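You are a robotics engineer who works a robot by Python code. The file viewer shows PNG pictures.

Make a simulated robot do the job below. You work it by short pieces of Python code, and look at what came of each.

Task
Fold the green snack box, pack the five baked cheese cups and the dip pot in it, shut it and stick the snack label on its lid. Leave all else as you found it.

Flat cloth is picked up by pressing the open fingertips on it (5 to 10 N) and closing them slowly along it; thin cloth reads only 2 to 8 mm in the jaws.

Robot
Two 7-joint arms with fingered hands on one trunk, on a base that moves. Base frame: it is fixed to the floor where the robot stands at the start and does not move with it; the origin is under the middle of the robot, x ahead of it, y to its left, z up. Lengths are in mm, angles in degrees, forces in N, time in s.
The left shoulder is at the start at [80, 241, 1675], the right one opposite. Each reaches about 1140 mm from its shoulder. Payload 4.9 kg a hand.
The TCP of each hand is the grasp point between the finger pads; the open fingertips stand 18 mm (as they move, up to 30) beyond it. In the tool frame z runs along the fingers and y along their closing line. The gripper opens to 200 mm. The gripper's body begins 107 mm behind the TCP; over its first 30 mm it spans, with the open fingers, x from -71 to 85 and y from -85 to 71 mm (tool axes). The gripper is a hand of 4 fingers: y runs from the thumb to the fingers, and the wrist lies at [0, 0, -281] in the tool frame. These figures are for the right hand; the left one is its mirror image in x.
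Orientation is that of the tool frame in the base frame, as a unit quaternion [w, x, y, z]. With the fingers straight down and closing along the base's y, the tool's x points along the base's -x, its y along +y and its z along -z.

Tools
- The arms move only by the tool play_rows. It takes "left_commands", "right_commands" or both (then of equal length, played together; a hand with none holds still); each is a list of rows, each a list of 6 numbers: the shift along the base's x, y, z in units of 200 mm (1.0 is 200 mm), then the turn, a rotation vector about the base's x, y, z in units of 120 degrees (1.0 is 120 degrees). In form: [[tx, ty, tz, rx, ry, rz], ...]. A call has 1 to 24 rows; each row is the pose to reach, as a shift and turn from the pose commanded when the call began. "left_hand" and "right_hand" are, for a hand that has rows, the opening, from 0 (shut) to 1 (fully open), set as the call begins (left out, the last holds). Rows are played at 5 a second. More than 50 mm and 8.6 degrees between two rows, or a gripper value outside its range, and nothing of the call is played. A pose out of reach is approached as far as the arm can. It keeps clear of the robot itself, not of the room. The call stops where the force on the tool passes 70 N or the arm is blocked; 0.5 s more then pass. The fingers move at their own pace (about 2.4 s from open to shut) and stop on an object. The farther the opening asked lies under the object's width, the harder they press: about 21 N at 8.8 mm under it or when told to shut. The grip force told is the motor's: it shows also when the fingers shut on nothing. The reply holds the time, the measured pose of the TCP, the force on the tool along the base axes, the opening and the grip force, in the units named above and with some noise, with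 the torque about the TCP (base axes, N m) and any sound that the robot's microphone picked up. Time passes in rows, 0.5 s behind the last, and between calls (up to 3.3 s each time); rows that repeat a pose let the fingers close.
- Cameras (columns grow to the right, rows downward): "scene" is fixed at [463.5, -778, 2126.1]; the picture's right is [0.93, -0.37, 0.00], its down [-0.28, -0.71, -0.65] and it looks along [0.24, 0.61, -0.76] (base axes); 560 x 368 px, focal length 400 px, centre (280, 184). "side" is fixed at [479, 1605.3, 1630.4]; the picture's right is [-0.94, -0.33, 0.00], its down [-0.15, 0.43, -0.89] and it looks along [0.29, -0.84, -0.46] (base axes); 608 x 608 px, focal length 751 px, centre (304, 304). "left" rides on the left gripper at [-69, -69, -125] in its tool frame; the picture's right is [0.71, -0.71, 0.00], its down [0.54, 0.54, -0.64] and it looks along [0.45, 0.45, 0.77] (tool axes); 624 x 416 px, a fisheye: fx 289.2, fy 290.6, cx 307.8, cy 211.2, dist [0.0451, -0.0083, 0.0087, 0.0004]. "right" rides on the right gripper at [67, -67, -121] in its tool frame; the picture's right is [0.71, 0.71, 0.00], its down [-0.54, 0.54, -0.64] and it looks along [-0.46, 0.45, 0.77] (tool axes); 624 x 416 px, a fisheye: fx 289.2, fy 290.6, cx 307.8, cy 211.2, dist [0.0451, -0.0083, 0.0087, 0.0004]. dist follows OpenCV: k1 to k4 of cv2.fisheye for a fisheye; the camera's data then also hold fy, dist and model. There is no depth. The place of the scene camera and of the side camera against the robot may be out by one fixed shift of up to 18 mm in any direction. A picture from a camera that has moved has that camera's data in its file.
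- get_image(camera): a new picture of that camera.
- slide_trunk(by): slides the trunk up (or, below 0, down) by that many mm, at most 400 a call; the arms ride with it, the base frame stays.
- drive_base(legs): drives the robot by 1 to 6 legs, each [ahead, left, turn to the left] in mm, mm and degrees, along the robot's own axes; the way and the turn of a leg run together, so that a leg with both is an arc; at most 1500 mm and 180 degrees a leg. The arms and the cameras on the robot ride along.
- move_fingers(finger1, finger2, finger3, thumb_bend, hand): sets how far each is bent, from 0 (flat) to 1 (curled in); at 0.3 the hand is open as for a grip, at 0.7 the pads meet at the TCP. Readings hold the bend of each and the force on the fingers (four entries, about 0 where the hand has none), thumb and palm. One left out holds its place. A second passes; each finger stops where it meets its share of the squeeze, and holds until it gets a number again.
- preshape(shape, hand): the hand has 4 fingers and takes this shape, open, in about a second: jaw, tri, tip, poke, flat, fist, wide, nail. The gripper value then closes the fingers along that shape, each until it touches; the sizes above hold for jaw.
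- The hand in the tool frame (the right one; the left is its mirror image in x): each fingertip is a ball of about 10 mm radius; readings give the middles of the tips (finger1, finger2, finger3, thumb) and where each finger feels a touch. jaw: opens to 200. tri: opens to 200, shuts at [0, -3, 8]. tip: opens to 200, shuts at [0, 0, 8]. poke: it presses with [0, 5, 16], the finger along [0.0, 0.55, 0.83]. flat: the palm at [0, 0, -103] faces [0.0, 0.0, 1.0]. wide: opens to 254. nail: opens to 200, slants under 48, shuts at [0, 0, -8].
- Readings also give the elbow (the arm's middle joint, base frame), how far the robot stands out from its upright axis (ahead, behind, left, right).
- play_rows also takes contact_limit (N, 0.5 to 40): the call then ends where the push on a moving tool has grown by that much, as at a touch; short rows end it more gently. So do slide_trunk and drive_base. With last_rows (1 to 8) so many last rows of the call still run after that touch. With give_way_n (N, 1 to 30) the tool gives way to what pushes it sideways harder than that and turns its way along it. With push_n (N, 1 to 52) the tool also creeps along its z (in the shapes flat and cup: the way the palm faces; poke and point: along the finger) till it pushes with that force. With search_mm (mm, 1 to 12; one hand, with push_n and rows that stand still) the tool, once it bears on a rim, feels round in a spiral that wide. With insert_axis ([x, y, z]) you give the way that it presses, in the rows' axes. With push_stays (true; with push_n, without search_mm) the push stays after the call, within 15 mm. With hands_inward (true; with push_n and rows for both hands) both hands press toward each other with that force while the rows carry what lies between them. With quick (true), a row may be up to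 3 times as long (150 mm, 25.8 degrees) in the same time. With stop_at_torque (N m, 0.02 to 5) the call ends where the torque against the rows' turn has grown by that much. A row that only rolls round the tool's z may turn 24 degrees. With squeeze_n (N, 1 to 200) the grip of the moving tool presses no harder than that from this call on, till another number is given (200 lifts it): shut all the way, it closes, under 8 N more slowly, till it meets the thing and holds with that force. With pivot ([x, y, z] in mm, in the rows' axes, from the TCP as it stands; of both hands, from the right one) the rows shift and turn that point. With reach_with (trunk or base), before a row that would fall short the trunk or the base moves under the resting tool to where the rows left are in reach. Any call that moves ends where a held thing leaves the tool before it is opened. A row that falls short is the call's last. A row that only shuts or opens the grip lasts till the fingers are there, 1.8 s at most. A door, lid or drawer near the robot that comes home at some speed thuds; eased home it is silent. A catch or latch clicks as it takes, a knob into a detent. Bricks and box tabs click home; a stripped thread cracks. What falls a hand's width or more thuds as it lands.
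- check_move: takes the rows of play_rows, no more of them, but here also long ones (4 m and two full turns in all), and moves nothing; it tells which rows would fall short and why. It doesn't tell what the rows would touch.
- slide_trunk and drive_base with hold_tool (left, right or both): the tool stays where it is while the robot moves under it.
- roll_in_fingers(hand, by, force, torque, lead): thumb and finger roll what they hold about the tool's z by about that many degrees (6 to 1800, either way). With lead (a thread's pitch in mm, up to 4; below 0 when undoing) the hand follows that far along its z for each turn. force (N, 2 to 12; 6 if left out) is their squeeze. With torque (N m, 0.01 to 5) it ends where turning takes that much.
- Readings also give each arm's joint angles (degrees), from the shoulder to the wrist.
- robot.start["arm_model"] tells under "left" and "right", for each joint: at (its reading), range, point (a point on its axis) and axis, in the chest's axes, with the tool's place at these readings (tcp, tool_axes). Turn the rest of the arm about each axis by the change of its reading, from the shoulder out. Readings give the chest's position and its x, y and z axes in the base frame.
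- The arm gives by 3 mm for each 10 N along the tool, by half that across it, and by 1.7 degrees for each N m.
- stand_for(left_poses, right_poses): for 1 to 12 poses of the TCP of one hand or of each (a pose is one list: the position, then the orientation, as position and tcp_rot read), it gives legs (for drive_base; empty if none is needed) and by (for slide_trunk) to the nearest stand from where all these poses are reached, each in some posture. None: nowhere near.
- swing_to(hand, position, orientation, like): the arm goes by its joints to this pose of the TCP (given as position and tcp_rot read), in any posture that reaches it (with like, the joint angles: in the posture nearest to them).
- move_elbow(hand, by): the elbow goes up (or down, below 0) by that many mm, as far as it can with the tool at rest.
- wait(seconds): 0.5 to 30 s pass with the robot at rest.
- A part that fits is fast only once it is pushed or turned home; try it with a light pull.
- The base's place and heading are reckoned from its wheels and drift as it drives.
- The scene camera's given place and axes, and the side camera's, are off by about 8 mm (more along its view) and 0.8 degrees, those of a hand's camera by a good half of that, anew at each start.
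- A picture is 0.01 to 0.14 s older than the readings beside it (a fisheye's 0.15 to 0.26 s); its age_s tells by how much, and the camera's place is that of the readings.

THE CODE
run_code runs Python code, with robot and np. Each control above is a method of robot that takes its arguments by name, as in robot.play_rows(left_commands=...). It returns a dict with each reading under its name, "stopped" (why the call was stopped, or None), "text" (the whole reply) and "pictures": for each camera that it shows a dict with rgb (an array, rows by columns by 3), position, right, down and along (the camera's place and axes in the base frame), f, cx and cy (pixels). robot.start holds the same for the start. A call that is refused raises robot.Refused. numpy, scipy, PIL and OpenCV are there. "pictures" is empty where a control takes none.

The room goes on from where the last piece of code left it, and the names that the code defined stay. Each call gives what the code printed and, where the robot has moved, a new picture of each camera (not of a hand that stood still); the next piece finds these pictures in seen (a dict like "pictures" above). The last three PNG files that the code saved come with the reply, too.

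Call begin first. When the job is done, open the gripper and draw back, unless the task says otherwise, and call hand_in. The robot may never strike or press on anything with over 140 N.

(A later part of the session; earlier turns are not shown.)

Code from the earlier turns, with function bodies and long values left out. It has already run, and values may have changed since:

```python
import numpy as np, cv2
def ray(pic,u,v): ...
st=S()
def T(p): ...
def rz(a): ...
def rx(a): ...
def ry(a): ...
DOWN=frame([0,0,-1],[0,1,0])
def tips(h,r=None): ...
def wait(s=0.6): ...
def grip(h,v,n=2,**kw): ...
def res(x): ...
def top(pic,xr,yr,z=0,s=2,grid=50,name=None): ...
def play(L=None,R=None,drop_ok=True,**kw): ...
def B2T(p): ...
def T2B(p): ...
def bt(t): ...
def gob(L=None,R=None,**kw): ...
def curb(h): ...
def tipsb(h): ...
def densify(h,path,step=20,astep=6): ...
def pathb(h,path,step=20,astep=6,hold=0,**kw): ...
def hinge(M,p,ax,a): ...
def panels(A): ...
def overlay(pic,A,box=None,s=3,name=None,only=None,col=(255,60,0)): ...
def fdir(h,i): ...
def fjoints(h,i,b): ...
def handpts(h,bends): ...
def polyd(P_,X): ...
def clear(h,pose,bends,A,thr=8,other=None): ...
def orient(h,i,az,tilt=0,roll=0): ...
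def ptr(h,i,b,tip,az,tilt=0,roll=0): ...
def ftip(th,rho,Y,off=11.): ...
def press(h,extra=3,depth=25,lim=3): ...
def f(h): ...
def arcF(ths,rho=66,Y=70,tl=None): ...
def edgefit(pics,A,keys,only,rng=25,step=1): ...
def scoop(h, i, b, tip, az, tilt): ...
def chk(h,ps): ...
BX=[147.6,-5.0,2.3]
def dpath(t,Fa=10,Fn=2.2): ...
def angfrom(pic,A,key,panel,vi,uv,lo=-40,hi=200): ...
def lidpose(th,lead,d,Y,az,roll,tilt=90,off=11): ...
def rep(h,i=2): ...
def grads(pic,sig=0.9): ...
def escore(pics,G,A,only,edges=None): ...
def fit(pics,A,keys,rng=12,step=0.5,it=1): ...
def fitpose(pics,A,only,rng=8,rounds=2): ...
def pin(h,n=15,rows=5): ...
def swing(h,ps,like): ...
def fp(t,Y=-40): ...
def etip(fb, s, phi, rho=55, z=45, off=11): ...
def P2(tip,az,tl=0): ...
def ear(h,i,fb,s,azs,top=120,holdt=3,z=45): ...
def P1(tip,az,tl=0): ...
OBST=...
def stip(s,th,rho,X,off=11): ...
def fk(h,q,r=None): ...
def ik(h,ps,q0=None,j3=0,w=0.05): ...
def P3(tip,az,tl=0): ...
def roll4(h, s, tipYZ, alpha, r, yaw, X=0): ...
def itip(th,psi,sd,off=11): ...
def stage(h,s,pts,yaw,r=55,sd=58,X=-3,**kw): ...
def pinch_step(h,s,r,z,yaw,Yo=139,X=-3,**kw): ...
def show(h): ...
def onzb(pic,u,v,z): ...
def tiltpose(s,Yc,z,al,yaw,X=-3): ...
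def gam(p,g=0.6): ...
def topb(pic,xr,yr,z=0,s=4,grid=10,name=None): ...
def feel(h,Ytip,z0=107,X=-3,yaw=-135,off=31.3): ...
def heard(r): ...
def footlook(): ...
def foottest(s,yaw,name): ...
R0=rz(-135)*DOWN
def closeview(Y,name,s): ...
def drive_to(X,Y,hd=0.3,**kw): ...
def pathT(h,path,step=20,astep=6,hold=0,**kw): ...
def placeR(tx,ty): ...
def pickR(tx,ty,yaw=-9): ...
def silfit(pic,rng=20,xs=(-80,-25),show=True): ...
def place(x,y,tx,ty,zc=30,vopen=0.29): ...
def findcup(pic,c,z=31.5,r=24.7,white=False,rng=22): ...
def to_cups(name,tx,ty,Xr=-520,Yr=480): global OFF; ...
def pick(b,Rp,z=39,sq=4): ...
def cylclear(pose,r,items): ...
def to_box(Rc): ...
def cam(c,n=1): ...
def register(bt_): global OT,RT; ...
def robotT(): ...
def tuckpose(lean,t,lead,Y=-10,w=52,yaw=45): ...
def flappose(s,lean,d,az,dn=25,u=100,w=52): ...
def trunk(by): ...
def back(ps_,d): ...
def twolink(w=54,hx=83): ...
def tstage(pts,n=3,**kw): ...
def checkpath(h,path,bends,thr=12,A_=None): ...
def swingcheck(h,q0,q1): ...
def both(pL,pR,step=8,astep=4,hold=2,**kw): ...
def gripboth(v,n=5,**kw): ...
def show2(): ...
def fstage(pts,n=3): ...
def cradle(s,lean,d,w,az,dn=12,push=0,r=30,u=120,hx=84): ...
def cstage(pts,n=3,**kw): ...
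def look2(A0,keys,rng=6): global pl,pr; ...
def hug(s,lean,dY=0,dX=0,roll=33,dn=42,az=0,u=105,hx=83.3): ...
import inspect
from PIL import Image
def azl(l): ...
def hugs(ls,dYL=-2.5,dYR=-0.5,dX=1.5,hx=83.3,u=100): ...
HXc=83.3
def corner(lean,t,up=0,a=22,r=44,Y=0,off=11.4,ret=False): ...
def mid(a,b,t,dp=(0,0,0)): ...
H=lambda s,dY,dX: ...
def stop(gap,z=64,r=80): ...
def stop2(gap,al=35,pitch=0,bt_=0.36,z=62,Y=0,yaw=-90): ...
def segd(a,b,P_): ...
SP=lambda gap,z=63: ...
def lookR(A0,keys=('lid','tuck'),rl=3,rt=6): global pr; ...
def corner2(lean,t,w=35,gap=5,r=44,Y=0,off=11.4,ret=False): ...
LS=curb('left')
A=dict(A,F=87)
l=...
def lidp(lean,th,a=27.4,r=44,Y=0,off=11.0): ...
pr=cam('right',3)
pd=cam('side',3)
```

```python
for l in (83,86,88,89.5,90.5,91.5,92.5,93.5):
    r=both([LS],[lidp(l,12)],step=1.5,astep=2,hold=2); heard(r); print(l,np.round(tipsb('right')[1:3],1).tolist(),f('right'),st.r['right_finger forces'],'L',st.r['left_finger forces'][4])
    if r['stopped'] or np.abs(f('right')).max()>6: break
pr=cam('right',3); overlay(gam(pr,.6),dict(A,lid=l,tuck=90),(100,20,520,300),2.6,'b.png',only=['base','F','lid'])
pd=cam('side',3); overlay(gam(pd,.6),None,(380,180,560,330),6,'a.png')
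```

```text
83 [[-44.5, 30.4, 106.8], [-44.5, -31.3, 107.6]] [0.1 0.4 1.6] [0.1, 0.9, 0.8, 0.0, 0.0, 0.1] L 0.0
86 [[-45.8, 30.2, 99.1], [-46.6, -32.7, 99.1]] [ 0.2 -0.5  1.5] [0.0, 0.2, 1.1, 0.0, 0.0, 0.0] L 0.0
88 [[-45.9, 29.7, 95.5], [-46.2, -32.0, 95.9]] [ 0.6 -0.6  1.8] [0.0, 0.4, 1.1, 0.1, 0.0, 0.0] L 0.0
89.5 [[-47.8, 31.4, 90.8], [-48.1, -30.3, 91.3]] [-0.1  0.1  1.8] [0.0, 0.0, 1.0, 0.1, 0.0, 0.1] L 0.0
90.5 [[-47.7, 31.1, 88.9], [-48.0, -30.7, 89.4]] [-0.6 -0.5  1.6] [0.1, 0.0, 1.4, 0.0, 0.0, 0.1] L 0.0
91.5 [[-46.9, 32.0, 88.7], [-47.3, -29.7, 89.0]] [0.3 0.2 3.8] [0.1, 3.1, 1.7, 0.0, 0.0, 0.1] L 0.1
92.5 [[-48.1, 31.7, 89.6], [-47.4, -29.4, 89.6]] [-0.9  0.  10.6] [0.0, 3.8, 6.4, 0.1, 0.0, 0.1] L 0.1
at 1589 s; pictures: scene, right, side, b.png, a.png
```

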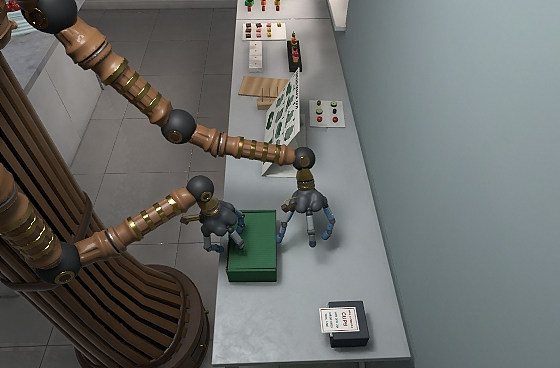

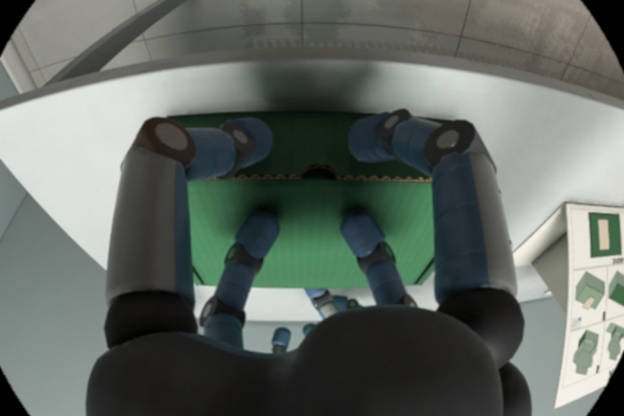

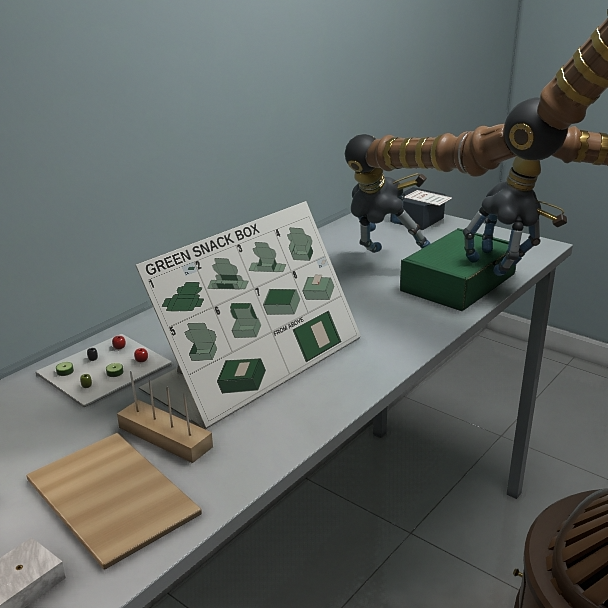

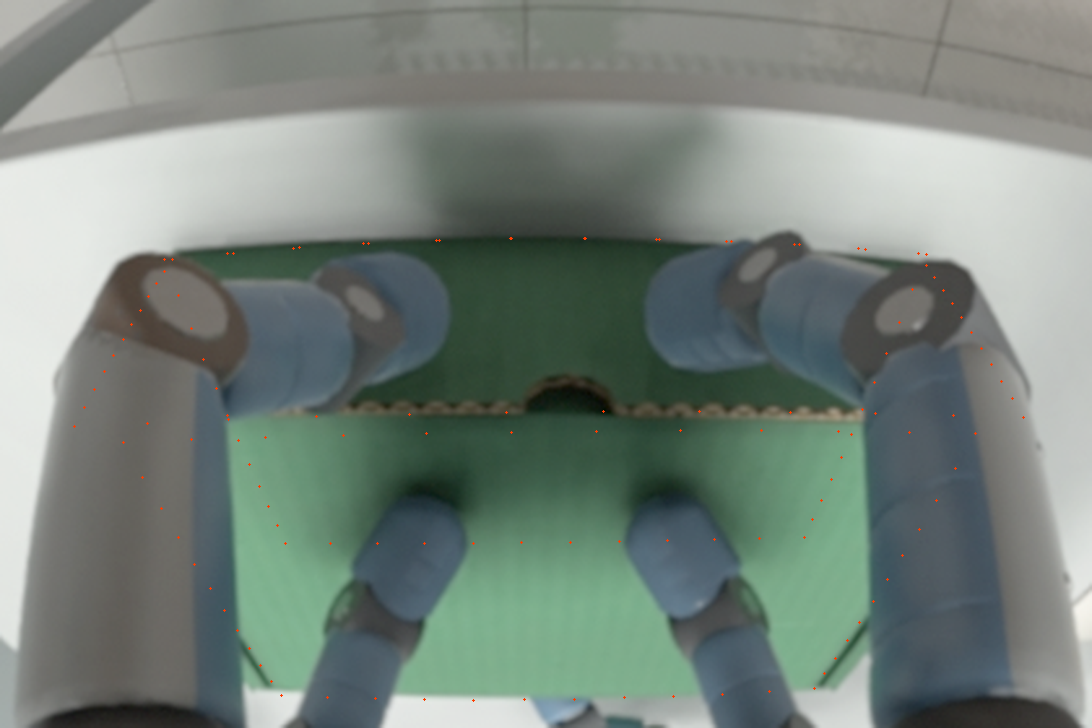

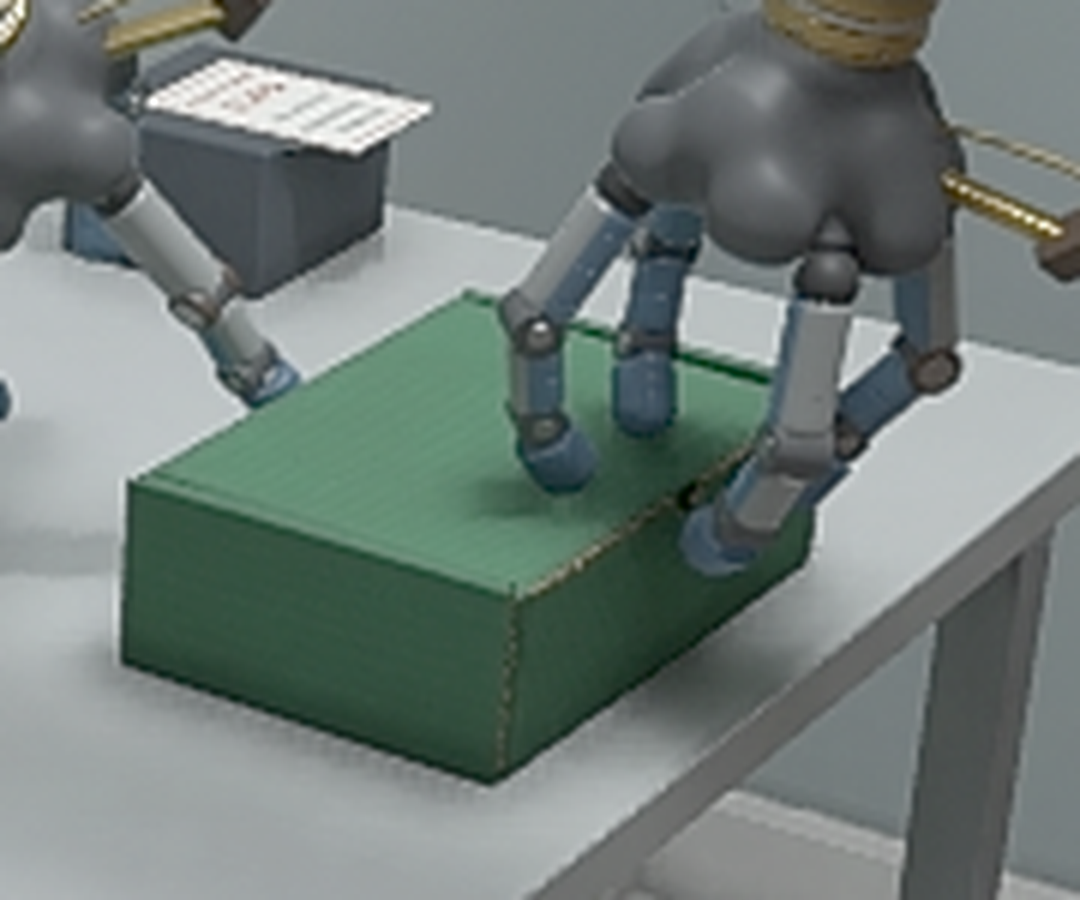

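```python
r=both([LS],[lidp(92,12)],step=1.5,hold=2); heard(r); print(f('right'))
r=pathb('left',[SP(18,66)],step=4,hold=1); heard(r); print(f('right'))
wait(30); print(f('right'),st.r['right_finger forces']); heard(st.r)
for l in (91,90,89,88,86,83):
    r=pathb('right',[lidp(l,12)],step=1.5,astep=2,hold=3); heard(r); print(l,np.round(tipsb('right')[1:3],1).tolist(),f('right'),st.r['right_finger forces'])
pd=cam('side',3); overlay(gam(pd,.6),None,(380,180,560,330),6,'a.png')
```

```text
[-1.4  0.2  9.7]
[-1.6  0.8  9.4]
[-0.4 -0.2  8.8] [0.1, 3.0, 5.8, 0.0, 0.0, 0.0]
91 [[-47.4, 32.3, 88.1], [-47.5, -30.6, 87.5]] [0.2 0.8 4.8] [0.1, 2.4, 2.6, 0.1, 0.0, 0.0]
90 [[-50.2, 30.6, 90.6], [-49.9, -30.6, 89.3]] [-0.  -0.1  0.3] [0.1, 0.0, 0.1, 0.0, 0.0, 0.0]
89 [[-48.4, 29.6, 92.0], [-48.0, -31.5, 90.7]] [-0.4 -0.  -0.1] [0.0, 0.0, 0.0, 0.0, 0.1, 0.0]
88 [[-47.9, 30.0, 94.1], [-47.5, -31.2, 92.8]] [-0.   0.1  0.1] [0.0, 0.0, 0.1, 0.0, 0.0, 0.1]
86 [[-48.4, 29.1, 98.7], [-48.1, -32.1, 97.4]] [-0.3  0.2  0.1] [0.0, 0.0, 0.1, 0.1, 0.0, 0.1]
83 [[-46.0, 30.4, 106.5], [-45.7, -30.7, 105.2]] [-0.1 -0.1  0.1] [0.0, 0.0, 0.0, 0.0, 0.0, 0.1]
at 1628 s; pictures: scene, right, left, side, a.png
```

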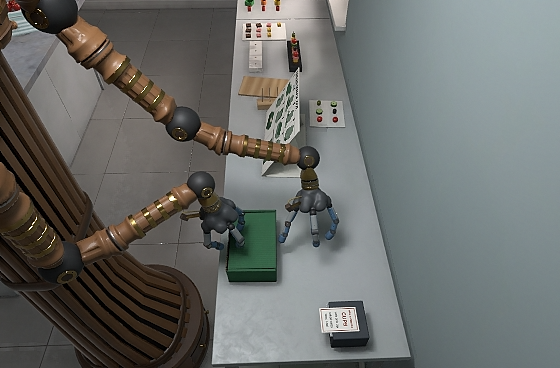

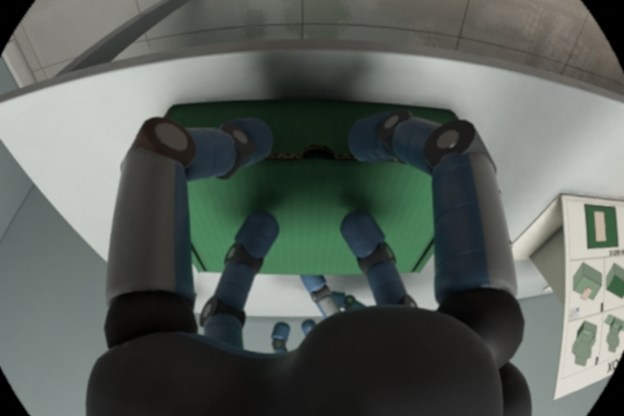

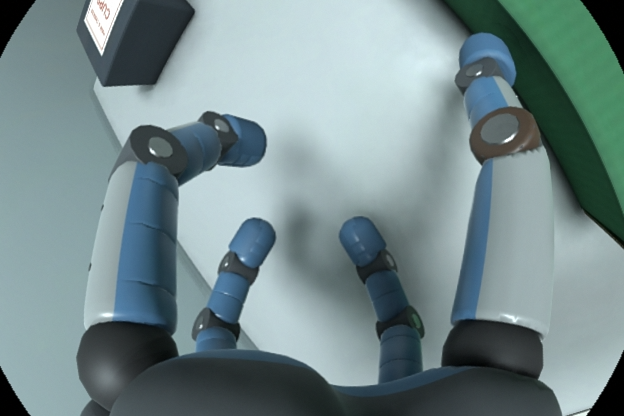

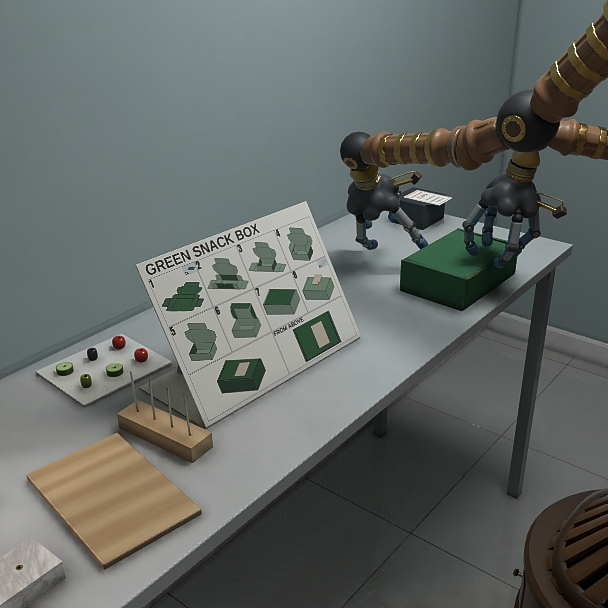

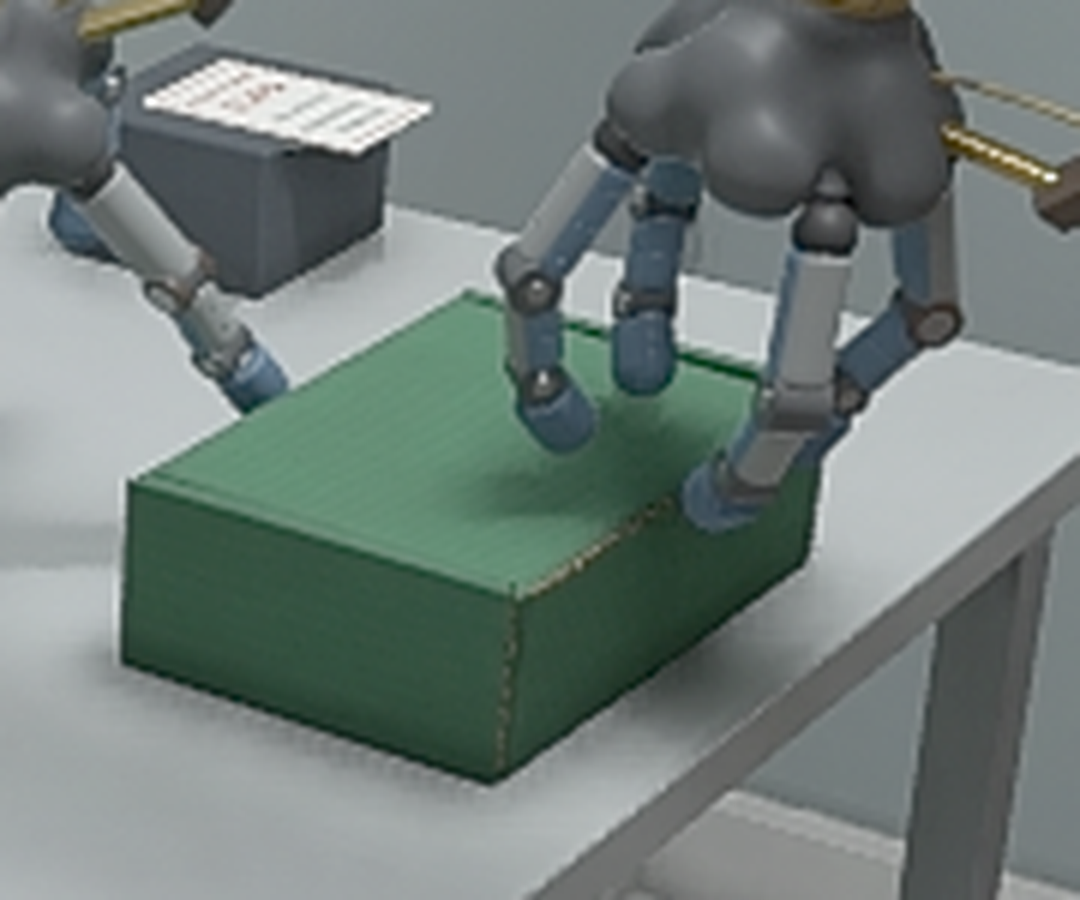

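```python
A=dict(A,lid=90.5,tuck=90,B=90,F=88,dL=88,dR=88)
r=pathb('left',[SP(18,150)],step=15,hold=1); heard(r)
grip('left',0.34,3)
pL=(np.array([20,170,190.]),ry(-8)*rx(-20)*R0)
pathL=[mid(curb('left'),pL,0.5,(20,40,25)),pL]
checkpath('left',pathL,[.564]*4,30)
p_=curb('right'); r=pathb('right',[(p_[0]+[0,0,50],ry(-15)*rz(-45)*DOWN),(np.array([-40,-160,170.]),ry(-15)*rz(-45)*DOWN)],step=20,hold=1); heard(r)
r=pathb('left',pathL,step=20,astep=6,hold=1); heard(r); print(st.r['left_joint angles'])
r=pathT('right',[(np.array([300,-325,190.]),ry(-25)*rz(-45)*DOWN)],step=25,hold=3); heard(r); print(st.r['right_joint angles'])
pr=cam('right',4); overlay(gam(pr,.9),None,(100,0,520,300),2.6,'b.png')
```

```text
[3.4, 2.4, 1.4, 106.9, 21.3, -101.7, -44.5]
[0.5, 12.6, 1.3, 93.4, 1.1, -80.9, -47.9]
at 1641 s; pictures: scene, right, left, side, b.png
```

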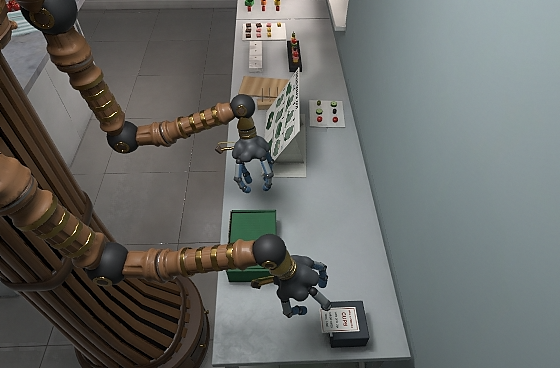

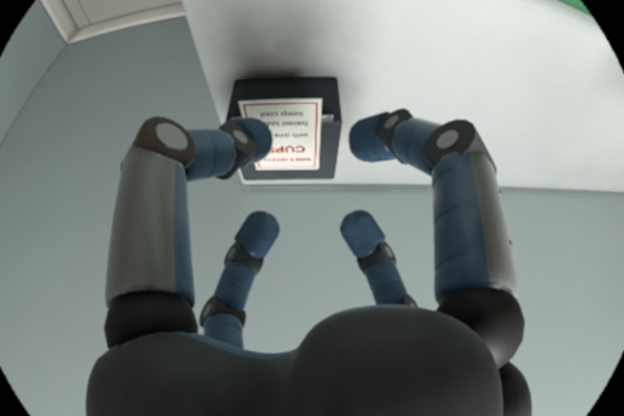

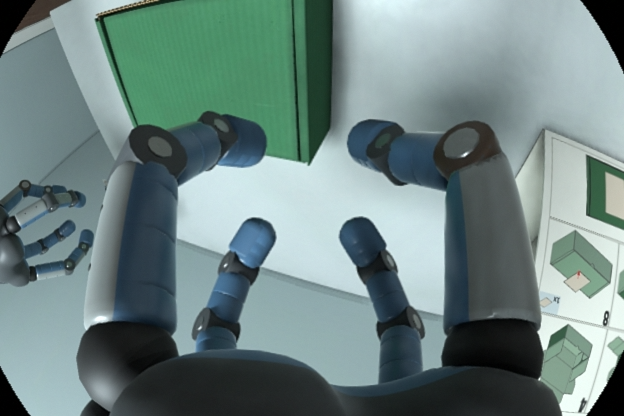

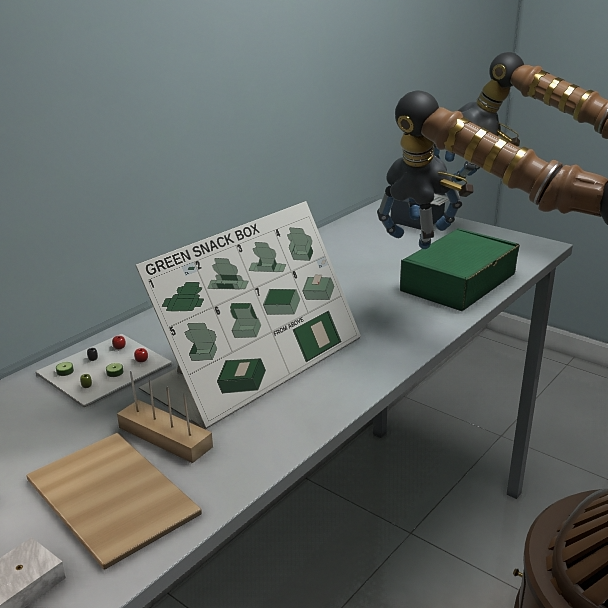

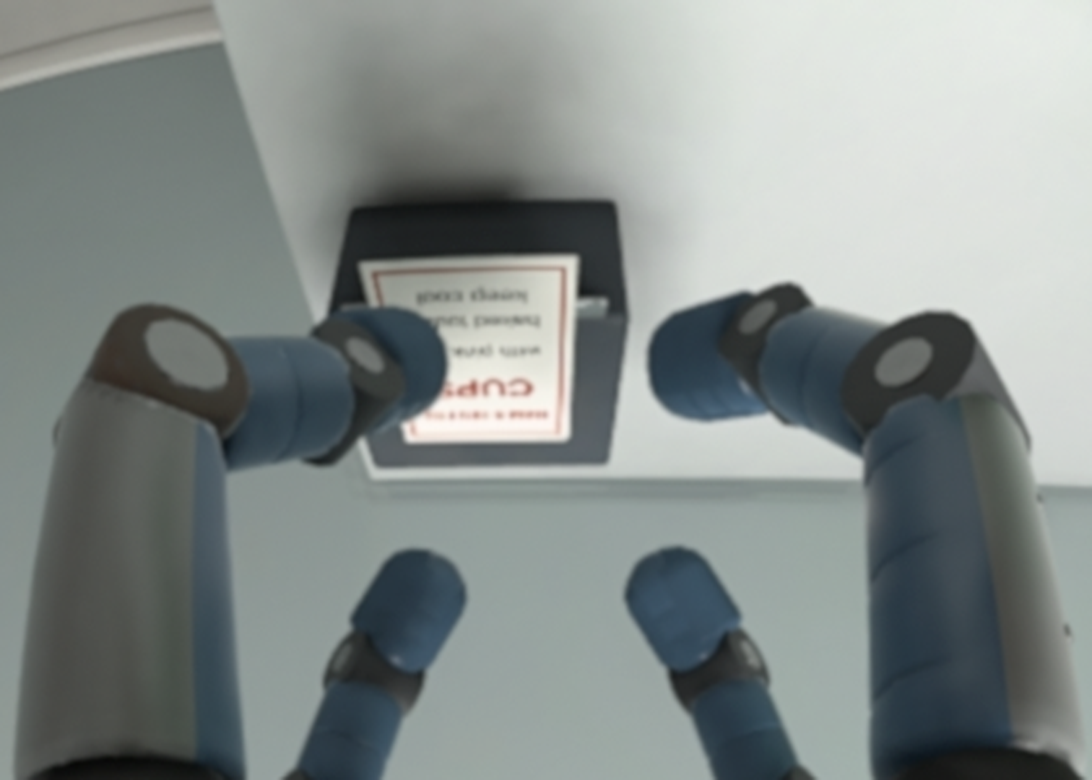

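```python
V=[]
r=pathT('right',[(np.array([385,-350,150.]),ry(-5)*rz(-45)*DOWN)],step=20,hold=4,right_hand=0.75); heard(r); print(st.r['right_joint angles'])
wait(0.5); V.append(cam('right',5)); a=overlay(gam(V[-1],1.0),None,(150,20,470,280),2.0)
r=pathT('right',[(np.array([260,-345,110.]),ry(-40)*rz(-45)*DOWN)],step=20,hold=4); heard(r); print(st.r['right_joint angles'])
wait(0.5); V.append(cam('right',5)); b=overlay(gam(V[-1],.8),None,(150,20,470,280),2.0)
im=Image.new('RGB',(1280,520)); im.paste(a,(0,0)); im.paste(b,(640,0)); im.save('a.png')
for v in V: print(T(v['position']))
```

```text
[2.5, 38.8, 1.2, 50.7, 0.0, -84.3, -49.6]
[2.9, -1.0, 1.9, 93.3, 4.9, -52.7, -52.6]
[ 270.  -355.3  277.5]
[  92.9 -350.1  149.6]
at 1648 s; pictures: scene, right, side, a.png
```

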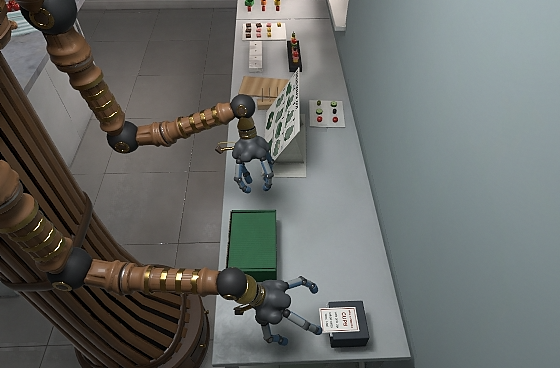

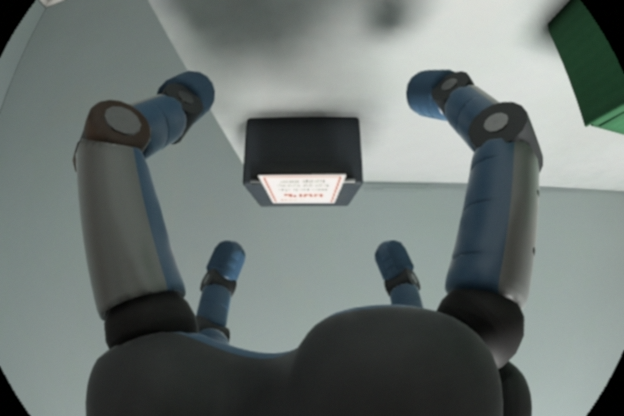

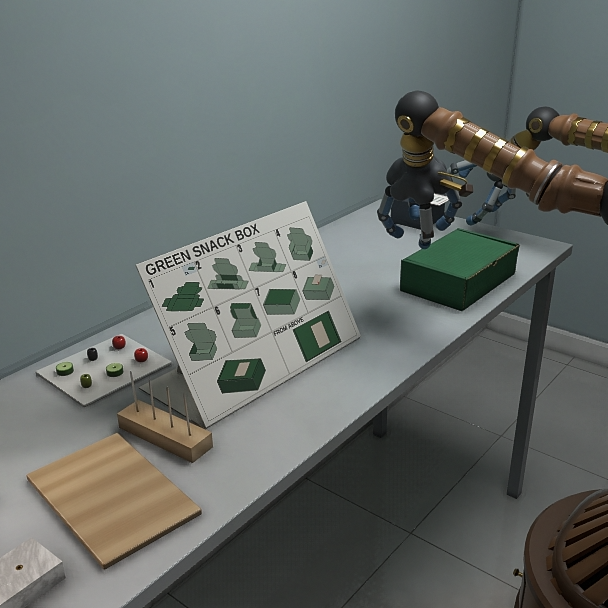

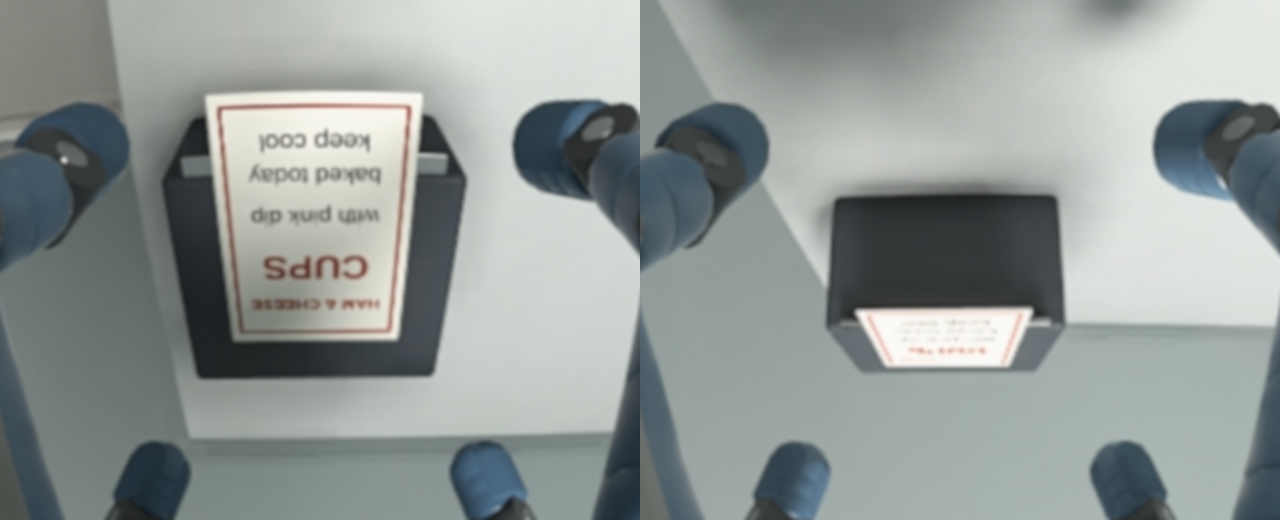

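```python
def tri(obs):
    M=np.zeros((3,3)); b=np.zeros(3); rs=[]
    for pic,u,v in obs:
        o,d=ray(pic,u,v); d=d/np.linalg.norm(d); Pm=np.eye(3)-np.outer(d,d); M+=Pm; b+=Pm@o; rs.append((o,Pm))
    x=np.linalg.solve(M,b); return x.round(1),[round(float(np.linalg.norm(Pm@(x-o))),1) for o,Pm in rs]
U0=lambda x,y:(V[0],150+x/2,20+y/2); U1=lambda x,y:(V[1],150+(x-640)/2,20+y/2)
for n,a,b in (('lab front right',(205,95),(855,309)),('lab front left',(423,94),(1033,308)),('lab back right',(234,342),(886,367)),('lab back left',(398,341),(1010,367)),
   ('disp top back right',(198,379),(862,373)),('disp top back left',(434,376),(1034,372)),('disp top front right',(163,181),(826,326)),('disp top front left',(467,179),(1066,325)),('bottom front right',(193,117),(835,198)),('bottom front left',(431,116),(1057,197)),('bar front left',(447,153),(1050,321)),('bar front right',(181,156),(841,322))):
    print(n,tri([U0(*a),U1(*b)]))
top(V[0],(300,520),(-430,-270),z=70,s=4,grid=20,name='a.png')
```

```text
lab front right (array([ 792.4, -387.8,  933.3]), [0.0, 0.0])
lab front left (array([ 814. , -313.7,  933.3]), [0.0, 0.0])
lab back right (array([ 903.2, -419.2,  934.3]), [0.1, 0.1])
lab back left (array([ 924.7, -345.1,  934.7]), [0.4, 0.4])
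disp top back right (array([ 921.8, -445.4,  933. ]), [0.8, 0.8])
disp top back left (array([ 953.7, -332.9,  933.2]), [0.8, 0.8])
disp top front right (array([ 819.7, -417.1,  930.7]), [0.1, 0.1])
disp top front left (array([ 852.8, -302.8,  931. ]), [0.0, 0.0])
bottom front right (array([ 818.1, -415.7,  860.8]), [0.2, 0.2])
bottom front left (array([ 850.9, -303.6,  860.8]), [0.6, 0.6])
bar front left (array([ 839.3, -309.1,  932.3]), [0.1, 0.1])
bar front right (array([ 812.1, -405.2,  932. ]), [0.5, 0.5])
at 1648 s; pictures: a.png
```

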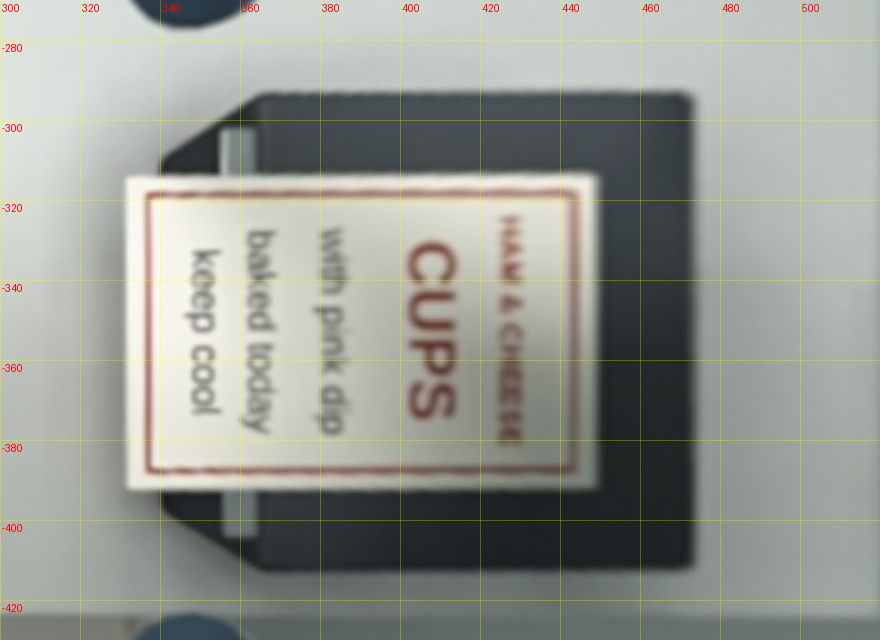

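```python
for n,a,b in (('FR',(205,95),(855,309)),('FL',(423,94),(1033,308)),('BR',(234,342),(886,367)),('BL',(398,341),(1010,367)),('barL',(447,153),(1050,321)),('barR',(181,156),(841,322)),('dFL',(467,179),(1066,325))):
    print(n,T(tri([U0(*a),U1(*b)])[0]))
OBST['disp']=([362,-413,0],[474,-292,72]); OBST['bar']=([354,-405,68],[363,-301,72])
def labp(x,y,z,al,yaw=0):      # T frame; x,y,z = middle between the tips
    R=rz(yaw)*ry(-(90-al))*rz(135)*DOWN
    return np.array([x,y,z],float)-R.apply([0,0,8]),R
def tb(ps): return T2B(ps[0]),rz(-BX[2])*ps[1]
for al in (10,15,20):
    ps_=labp(343,-353,72.6,al); print(al,clear('right',tb(ps_),[.62]*4,None,25),ik('right',tb(ps_)))
q=st.r['right_joint angles']
for yaw in (-45,-90,-135,-180,-225):
    q,e,el=ik('right',tb((np.array([240,-345,190.]),ry(-40)*rz(yaw)*DOWN)),q0=q); print(yaw,q,round(e,1))
```

```text
FR [ 330.7 -391.8   72.8]
FL [ 330.8 -314.6   72.8]
BR [ 445.9 -391.    73.8]
BL [ 445.9 -313.9   74.2]
barL [ 353.8 -303.1   71.8]
barR [ 354.5 -403.    71.5]
dFL [ 365.  -293.3   70.5]
10 f2.0-table:24 f3.0-table:24 f1.2-disp:16 f2.2-disp:12 f3.2-disp:12 f4.2-disp:16 f1.2-bar:12 f2.2-bar:11 f3.2-bar:11 f4.2-bar:12 (array([  5.8,   6.5,   0.4,  54.1, -20.7,  20.5, 153.2]), 0.005175289753188813, array([-278.1, -310.1,  361.2]))
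15 f1.2-disp:15 f2.2-disp:14 f3.2-disp:14 f4.2-disp:15 f1.2-bar:11 f2.2-bar:12 f3.2-bar:12 f4.2-bar:11 (array([  6.1,   4.9,  -0.1,  60.1, -35.1,  12. , 167.7]), 0.013857141016877239, array([-290. , -308.7,  358.9]))
20 f1.2-disp:13 f2.2-disp:16 f3.2-disp:16 f4.2-disp:13 f1.2-bar:10 f2.2-bar:13 f3.2-bar:13 f4.2-bar:10 (array([   6. ,    4.1,   -0. ,   64.9,  -82.3,    6.6, -145. ]), 0.05949176993771424, array([-296.2, -307.8,  357.8]))
-45 [  4.   -2.8   1.  105.8   4.5 -63.3 -51.6] 0.0
-90 [  4.   -2.8   1.  105.8   4.5 -63.3  -6.6] 0.0
-135 [  4.   -2.8   1.  105.8   4.5 -63.3  38.4] 0.0
-180 [  4.   -2.8   1.  105.9   4.5 -63.3  83.4] 0.0
-225 [  4.   -2.8   1.  105.8   4.5 -63.3 128.4] 0.0
at 1648 s; pictures: none, as the robot has not moved
```

```python
r=pathT('right',[(np.array([235,-350,190.]),ry(-40)*rz(-45)*DOWN)],step=20,hold=2,right_hand=0.2); heard(r)
r=pathT('right',[(np.array([235,-350,190.]),ry(-40)*rz(y)*DOWN) for y in (-90,-135,-180,-225)],astep=8,hold=1); heard(r); print(st.r['right_joint angles'])
pre=labp(255,-353,135,10)
q,e,el=ik('right',tb(pre),q0=[5.8,0,0.4,70,-20,15,150]); print(q,e)
pre=labp(255,-353,120,6)
q,e,el=ik('right',tb(pre),q0=[5.8,0,0.4,70,-20,15,150]); print(q,e)
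```

```text
[9.9, -3.7, -3.9, 107.1, 4.7, -63.6, 127.2]
[ -6.8 -10.1  11.4  81.6 -34.4  10.2 170. ] 0.0562175997088272
[  4.3  -8.    3.   74.5 -25.9  19.3 159.2] 0.007256183263965854
at 1655 s; pictures: scene, right, side
```

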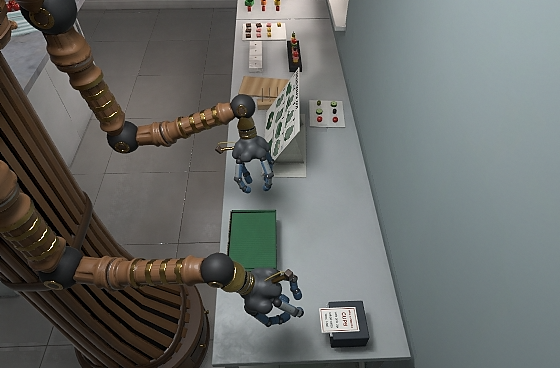

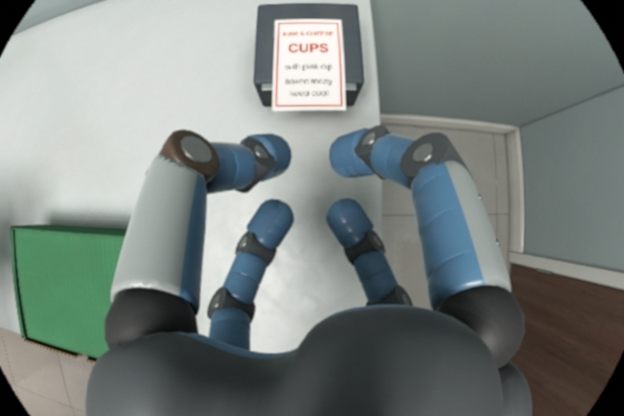

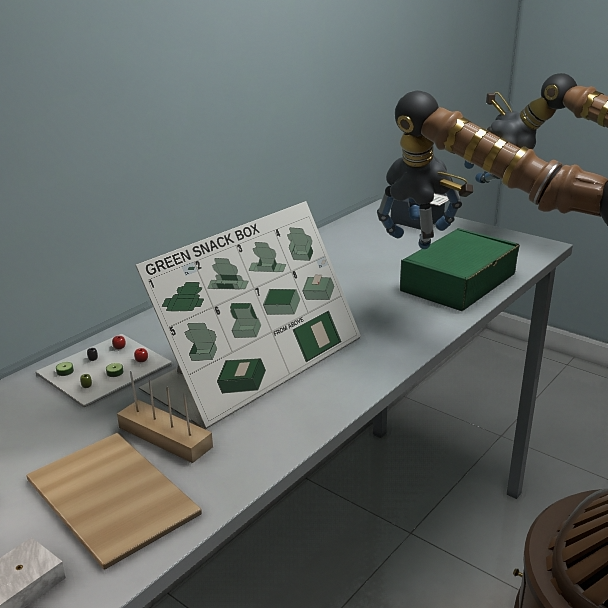

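```python
def up(ps,dz): return ps[0]+[0,0,dz],ps[1]
def sidep(X,Y,z,dn=45,az=0,roll=0):   # left hand from the left, camera on top; X,Y,z = middle of the tips (box frame)
    R=rz(az)*rx(-(90-dn))*rz(-45+roll)*DOWN
    return np.array([X,Y,z],float)-R.apply([0,0,8]),R
for dz in (150,200):
    print('trunk',-dz)
    for n,ps_ in (('pinch',tb(labp(343,-353,72.6,20))),('lift',tb(labp(343,-353,140,20))),('place',tb(labp(75,-75,120,22)))):
        print('  ',n,ik('right',up(ps_,dz),q0=[5,0,0,90,10,-20,120],w=0.1)[:2])
    for dn in (45,55):
      for az in (0,25):
        print('   left',dn,az,ik('left',up(sidep(45,-10,105,dn,az),dz),q0=[5,0,0,90,50,-70,-30],w=0.1)[:2],ik('left',up(sidep(45,120,190,dn,az),dz),q0=[5,0,0,90,50,-70,-30],w=0.1)[:2])
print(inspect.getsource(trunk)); print([ (k,st.r[k]) for k in st.r if 'trunk' in k]); print(st.r['text'][:1500])
```

```text
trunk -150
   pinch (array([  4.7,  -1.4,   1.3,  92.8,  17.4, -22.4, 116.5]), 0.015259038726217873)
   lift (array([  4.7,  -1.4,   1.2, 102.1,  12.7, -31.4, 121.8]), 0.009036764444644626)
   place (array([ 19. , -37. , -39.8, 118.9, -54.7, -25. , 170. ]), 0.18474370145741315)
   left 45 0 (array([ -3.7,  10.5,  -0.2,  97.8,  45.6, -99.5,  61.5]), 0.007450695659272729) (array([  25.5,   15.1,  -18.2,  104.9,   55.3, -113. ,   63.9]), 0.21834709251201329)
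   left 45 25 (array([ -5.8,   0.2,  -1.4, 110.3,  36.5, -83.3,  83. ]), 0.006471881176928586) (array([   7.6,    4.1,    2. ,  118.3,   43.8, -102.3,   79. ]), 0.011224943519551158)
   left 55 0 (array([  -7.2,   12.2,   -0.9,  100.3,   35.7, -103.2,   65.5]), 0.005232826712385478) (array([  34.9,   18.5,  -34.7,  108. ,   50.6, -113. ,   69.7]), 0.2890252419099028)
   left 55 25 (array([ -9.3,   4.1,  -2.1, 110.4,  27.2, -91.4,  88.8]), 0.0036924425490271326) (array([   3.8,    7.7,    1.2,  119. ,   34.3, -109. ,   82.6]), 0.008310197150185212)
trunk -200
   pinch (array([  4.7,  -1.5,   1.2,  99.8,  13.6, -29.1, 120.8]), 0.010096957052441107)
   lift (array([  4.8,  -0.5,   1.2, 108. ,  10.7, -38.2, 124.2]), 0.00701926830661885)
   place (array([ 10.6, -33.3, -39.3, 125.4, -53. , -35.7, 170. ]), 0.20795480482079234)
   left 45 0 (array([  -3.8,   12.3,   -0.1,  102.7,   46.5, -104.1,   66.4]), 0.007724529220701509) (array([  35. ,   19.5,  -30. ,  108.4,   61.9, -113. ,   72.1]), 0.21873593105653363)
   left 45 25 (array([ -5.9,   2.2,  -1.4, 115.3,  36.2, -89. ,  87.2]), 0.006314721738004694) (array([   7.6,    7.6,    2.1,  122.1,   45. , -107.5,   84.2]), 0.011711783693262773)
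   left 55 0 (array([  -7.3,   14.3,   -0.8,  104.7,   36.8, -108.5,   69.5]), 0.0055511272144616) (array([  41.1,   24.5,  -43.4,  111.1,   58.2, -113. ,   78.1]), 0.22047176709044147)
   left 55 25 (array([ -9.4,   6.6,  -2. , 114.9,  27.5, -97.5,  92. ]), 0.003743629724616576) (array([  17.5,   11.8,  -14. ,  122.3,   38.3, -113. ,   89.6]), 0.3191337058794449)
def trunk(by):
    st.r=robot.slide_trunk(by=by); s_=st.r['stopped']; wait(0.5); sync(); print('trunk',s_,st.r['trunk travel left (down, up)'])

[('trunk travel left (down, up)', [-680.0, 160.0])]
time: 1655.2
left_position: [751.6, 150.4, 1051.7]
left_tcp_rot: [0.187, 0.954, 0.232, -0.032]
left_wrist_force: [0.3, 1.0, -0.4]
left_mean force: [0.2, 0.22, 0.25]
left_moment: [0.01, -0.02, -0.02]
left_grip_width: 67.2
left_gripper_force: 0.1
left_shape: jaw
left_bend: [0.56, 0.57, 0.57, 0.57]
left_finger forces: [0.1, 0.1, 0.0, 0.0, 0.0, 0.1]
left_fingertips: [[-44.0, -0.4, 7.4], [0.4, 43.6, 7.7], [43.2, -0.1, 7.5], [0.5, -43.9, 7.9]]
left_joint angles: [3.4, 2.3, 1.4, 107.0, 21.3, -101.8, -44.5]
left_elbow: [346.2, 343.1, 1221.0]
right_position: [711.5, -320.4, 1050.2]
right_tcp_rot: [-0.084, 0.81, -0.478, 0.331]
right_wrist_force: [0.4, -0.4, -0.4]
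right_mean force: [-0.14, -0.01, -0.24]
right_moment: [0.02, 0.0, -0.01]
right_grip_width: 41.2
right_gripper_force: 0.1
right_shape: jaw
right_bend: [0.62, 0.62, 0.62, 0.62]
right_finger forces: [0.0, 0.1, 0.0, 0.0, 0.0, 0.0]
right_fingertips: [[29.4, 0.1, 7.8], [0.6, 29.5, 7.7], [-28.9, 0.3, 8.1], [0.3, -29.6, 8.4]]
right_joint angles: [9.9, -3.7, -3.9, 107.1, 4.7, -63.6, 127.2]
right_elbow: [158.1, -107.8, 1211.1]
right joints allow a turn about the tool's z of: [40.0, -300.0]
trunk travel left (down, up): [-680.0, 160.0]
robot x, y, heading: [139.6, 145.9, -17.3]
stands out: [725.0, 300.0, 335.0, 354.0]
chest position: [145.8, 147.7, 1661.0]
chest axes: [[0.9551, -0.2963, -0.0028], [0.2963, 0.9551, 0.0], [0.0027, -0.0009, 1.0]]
at 1655 s; pictures: none, as the robot has not moved
```

```python
HY=-20
def labp(x,y,z,al,psi=0):
    R=rz(psi)*ry(al)*rz(HY)*ry(-90)*rz(135)*DOWN
    return np.array([x,y,z],float)-R.apply([0,0,8]),R
q=[5,0,0,70,30,20,100]
for n,a in (('pre2',(260,-325,130,12)),('pre',(300,-338,72.6,12)),('pinch',(342,-353,72.6,12)),('peel',(344,-353,110,15)),('lift',(300,-353,150,15)),('mid',(190,-230,170,15)),('over',(75,-75,160,15)),('place',(78,-75,120,22)),('low',(75,-75,105,30))):
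    ps_=labp(*a); q,e,el=ik('right',tb(ps_),q0=q,w=0.1); print(n,q,round(e,1),np.round(el),clear('right',tb(ps_),[.62 if n.startswith('p') and n!='place' else .69]*4,A,16))
```

```text
pre2 [-7.9 -6.5 -3.8 78.7 81.7 30.8 56.8] 0.0 [-379. -297.  352.] 
pre [-8.3  2.5 -1.3 60.1 65.  31.6 75.8] 0.0 [-309. -290.  356.] 
pinch [-7.1  8.4  0.4 52.7 59.4 30.1 80.6] 0.0 [-263. -288.  365.] f3.2-disp:7 f4.2-disp:11 f3.2-bar:9 f4.2-bar:9
peel [-6.4  4.8 -0.4 65.4 81.5 25.8 56.2] 0.1 [-291. -291.  359.] f3.2-disp:12 f3.2-bar:7
lift [-5.3 -3.3 -1.9 80.4 95.8 26.1 40.2] 0.1 [-353. -296.  352.] 
mid [-19.  -12.8  -8.6  92.3  97.7  46.3  40.9] 0.0 [-427. -311.  356.] 
over [-43.   -9.  -15.2  87.2  99.5  75.9  48.3] 0.0 [-399. -311.  353.] 
place [-42.6  -7.7 -14.5  84.8 106.2  74.3  45. ] 0.0 [-391. -305.  352.] f3.1-F:7 f3.1-lid:10 f3.1-tuck:10
low [-41.7  -7.5 -13.9  87.4 114.7  74.5  36.9] 0.0 [-389. -303.  352.] f2.1-F:6 f3.1-F:-2 f2.1-lid:7 f3.1-lid:-1 f2.1-tuck:7 f3.1-tuck:-0
at 1655 s; pictures: none, as the robot has not moved
```

```python
HY=-12
pre2=labp(255,-340,150,12); q,e,el=ik('right',tb(pre2),q0=[5,0,0,70,60,20,70],w=0.1); print(q,e)
swing('right',tb(pre2),[float(v) for v in q])
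r=pathT('right',[labp(285,-342,100,12),labp(305,-345,74,12)],step=10,hold=3); heard(r); print(st.r['right_joint angles'],np.round(tips('right'),1).tolist(),f('right'))
wait(0.5); pr=cam('right',5); V.append(pr)
top(pr,(280,480),(-430,-270),z=73,s=4,grid=20,name='a.png')
```

```text
[ -0.1 -10.5  -3.2  85.7  79.2  14.5  56.1] 0.09985454838409379
swing None [4.0, -11.0, -6.0, 86.0, 78.0, 14.0, 57.0] elbow [-413.3 -292.2  355.2]
[-3.8, 0.1, 0.4, 63.7, 46.0, 20.3, 91.1] [[305.0, -362.8, 97.3], [296.3, -363.4, 57.1], [305.1, -322.9, 54.8], [313.6, -322.7, 94.8]] [-0.  -0.  -0.3]
at 1662 s; pictures: scene, right, side, a.png
```

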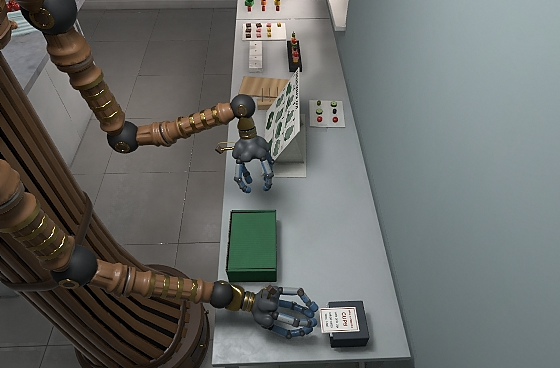

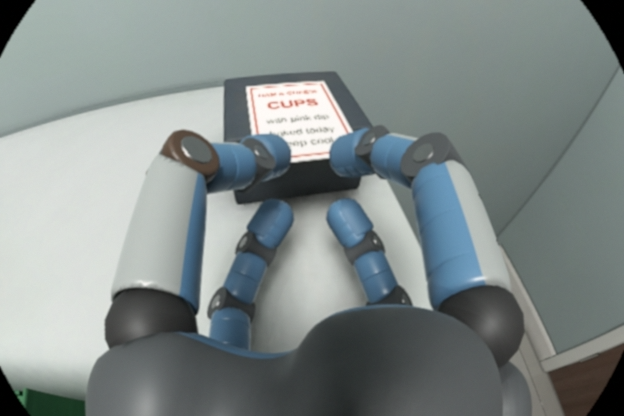

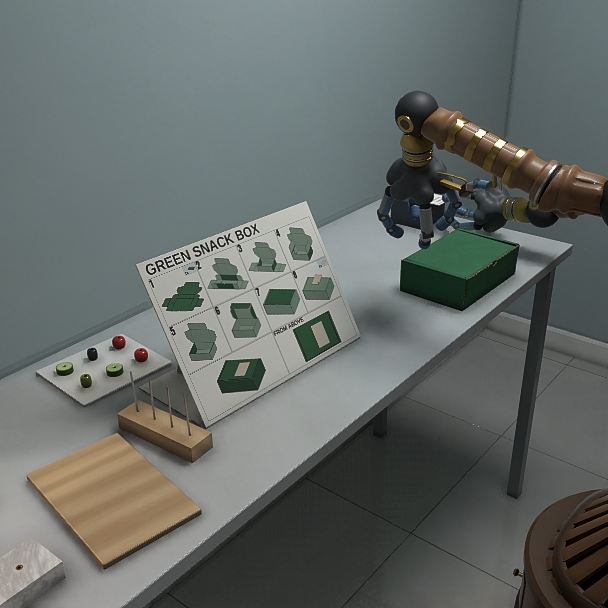

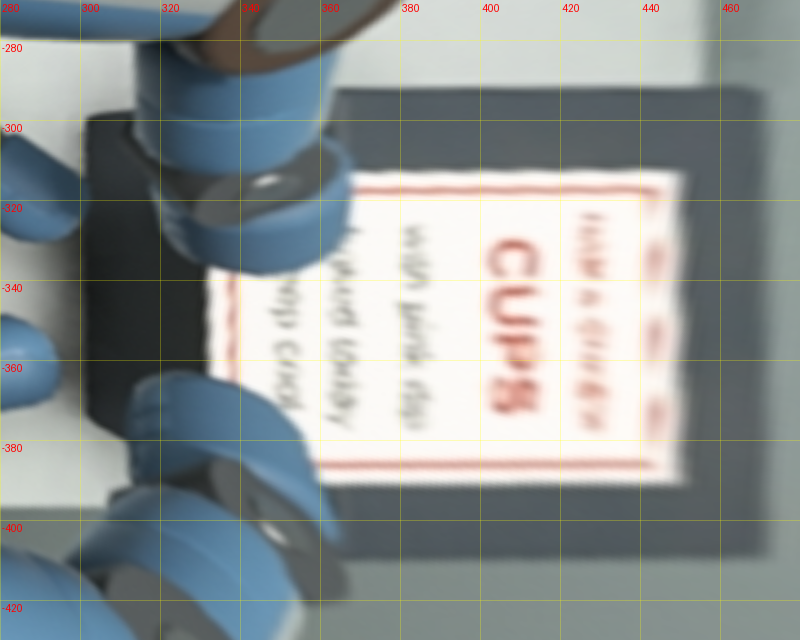

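```python
r=pathT('right',[labp(325,-349,72,12),labp(342,-353,72,12)],step=4,hold=4); heard(r); 
def tipm(h='right',n=3):
    a=[]
    for _ in range(n): wait(0.5); a.append(tips(h))
    return np.mean(a,0)
t_=tipm(); print(t_.round(1).tolist(),t_.mean(0).round(1),f('right'),st.r['right_finger forces'])
pr=cam('right',4); overlay(gam(pr,1.2),None,(180,40,440,260),4,'b.png')
ps=cam('scene',4); overlay(gam(ps,.9),None,(270,280,390,360),8,'a.png')
```

```text
[[341.7, -371.4, 94.9], [332.9, -372.0, 54.7], [341.8, -331.5, 52.4], [350.4, -331.3, 92.3]] [ 341.7 -351.6   73.6] [-0.1  0.5 -0.6] [0.0, 0.1, 0.0, 0.0, 0.0, 0.0]
at 1667 s; pictures: scene, right, side, b.png, a.png
```

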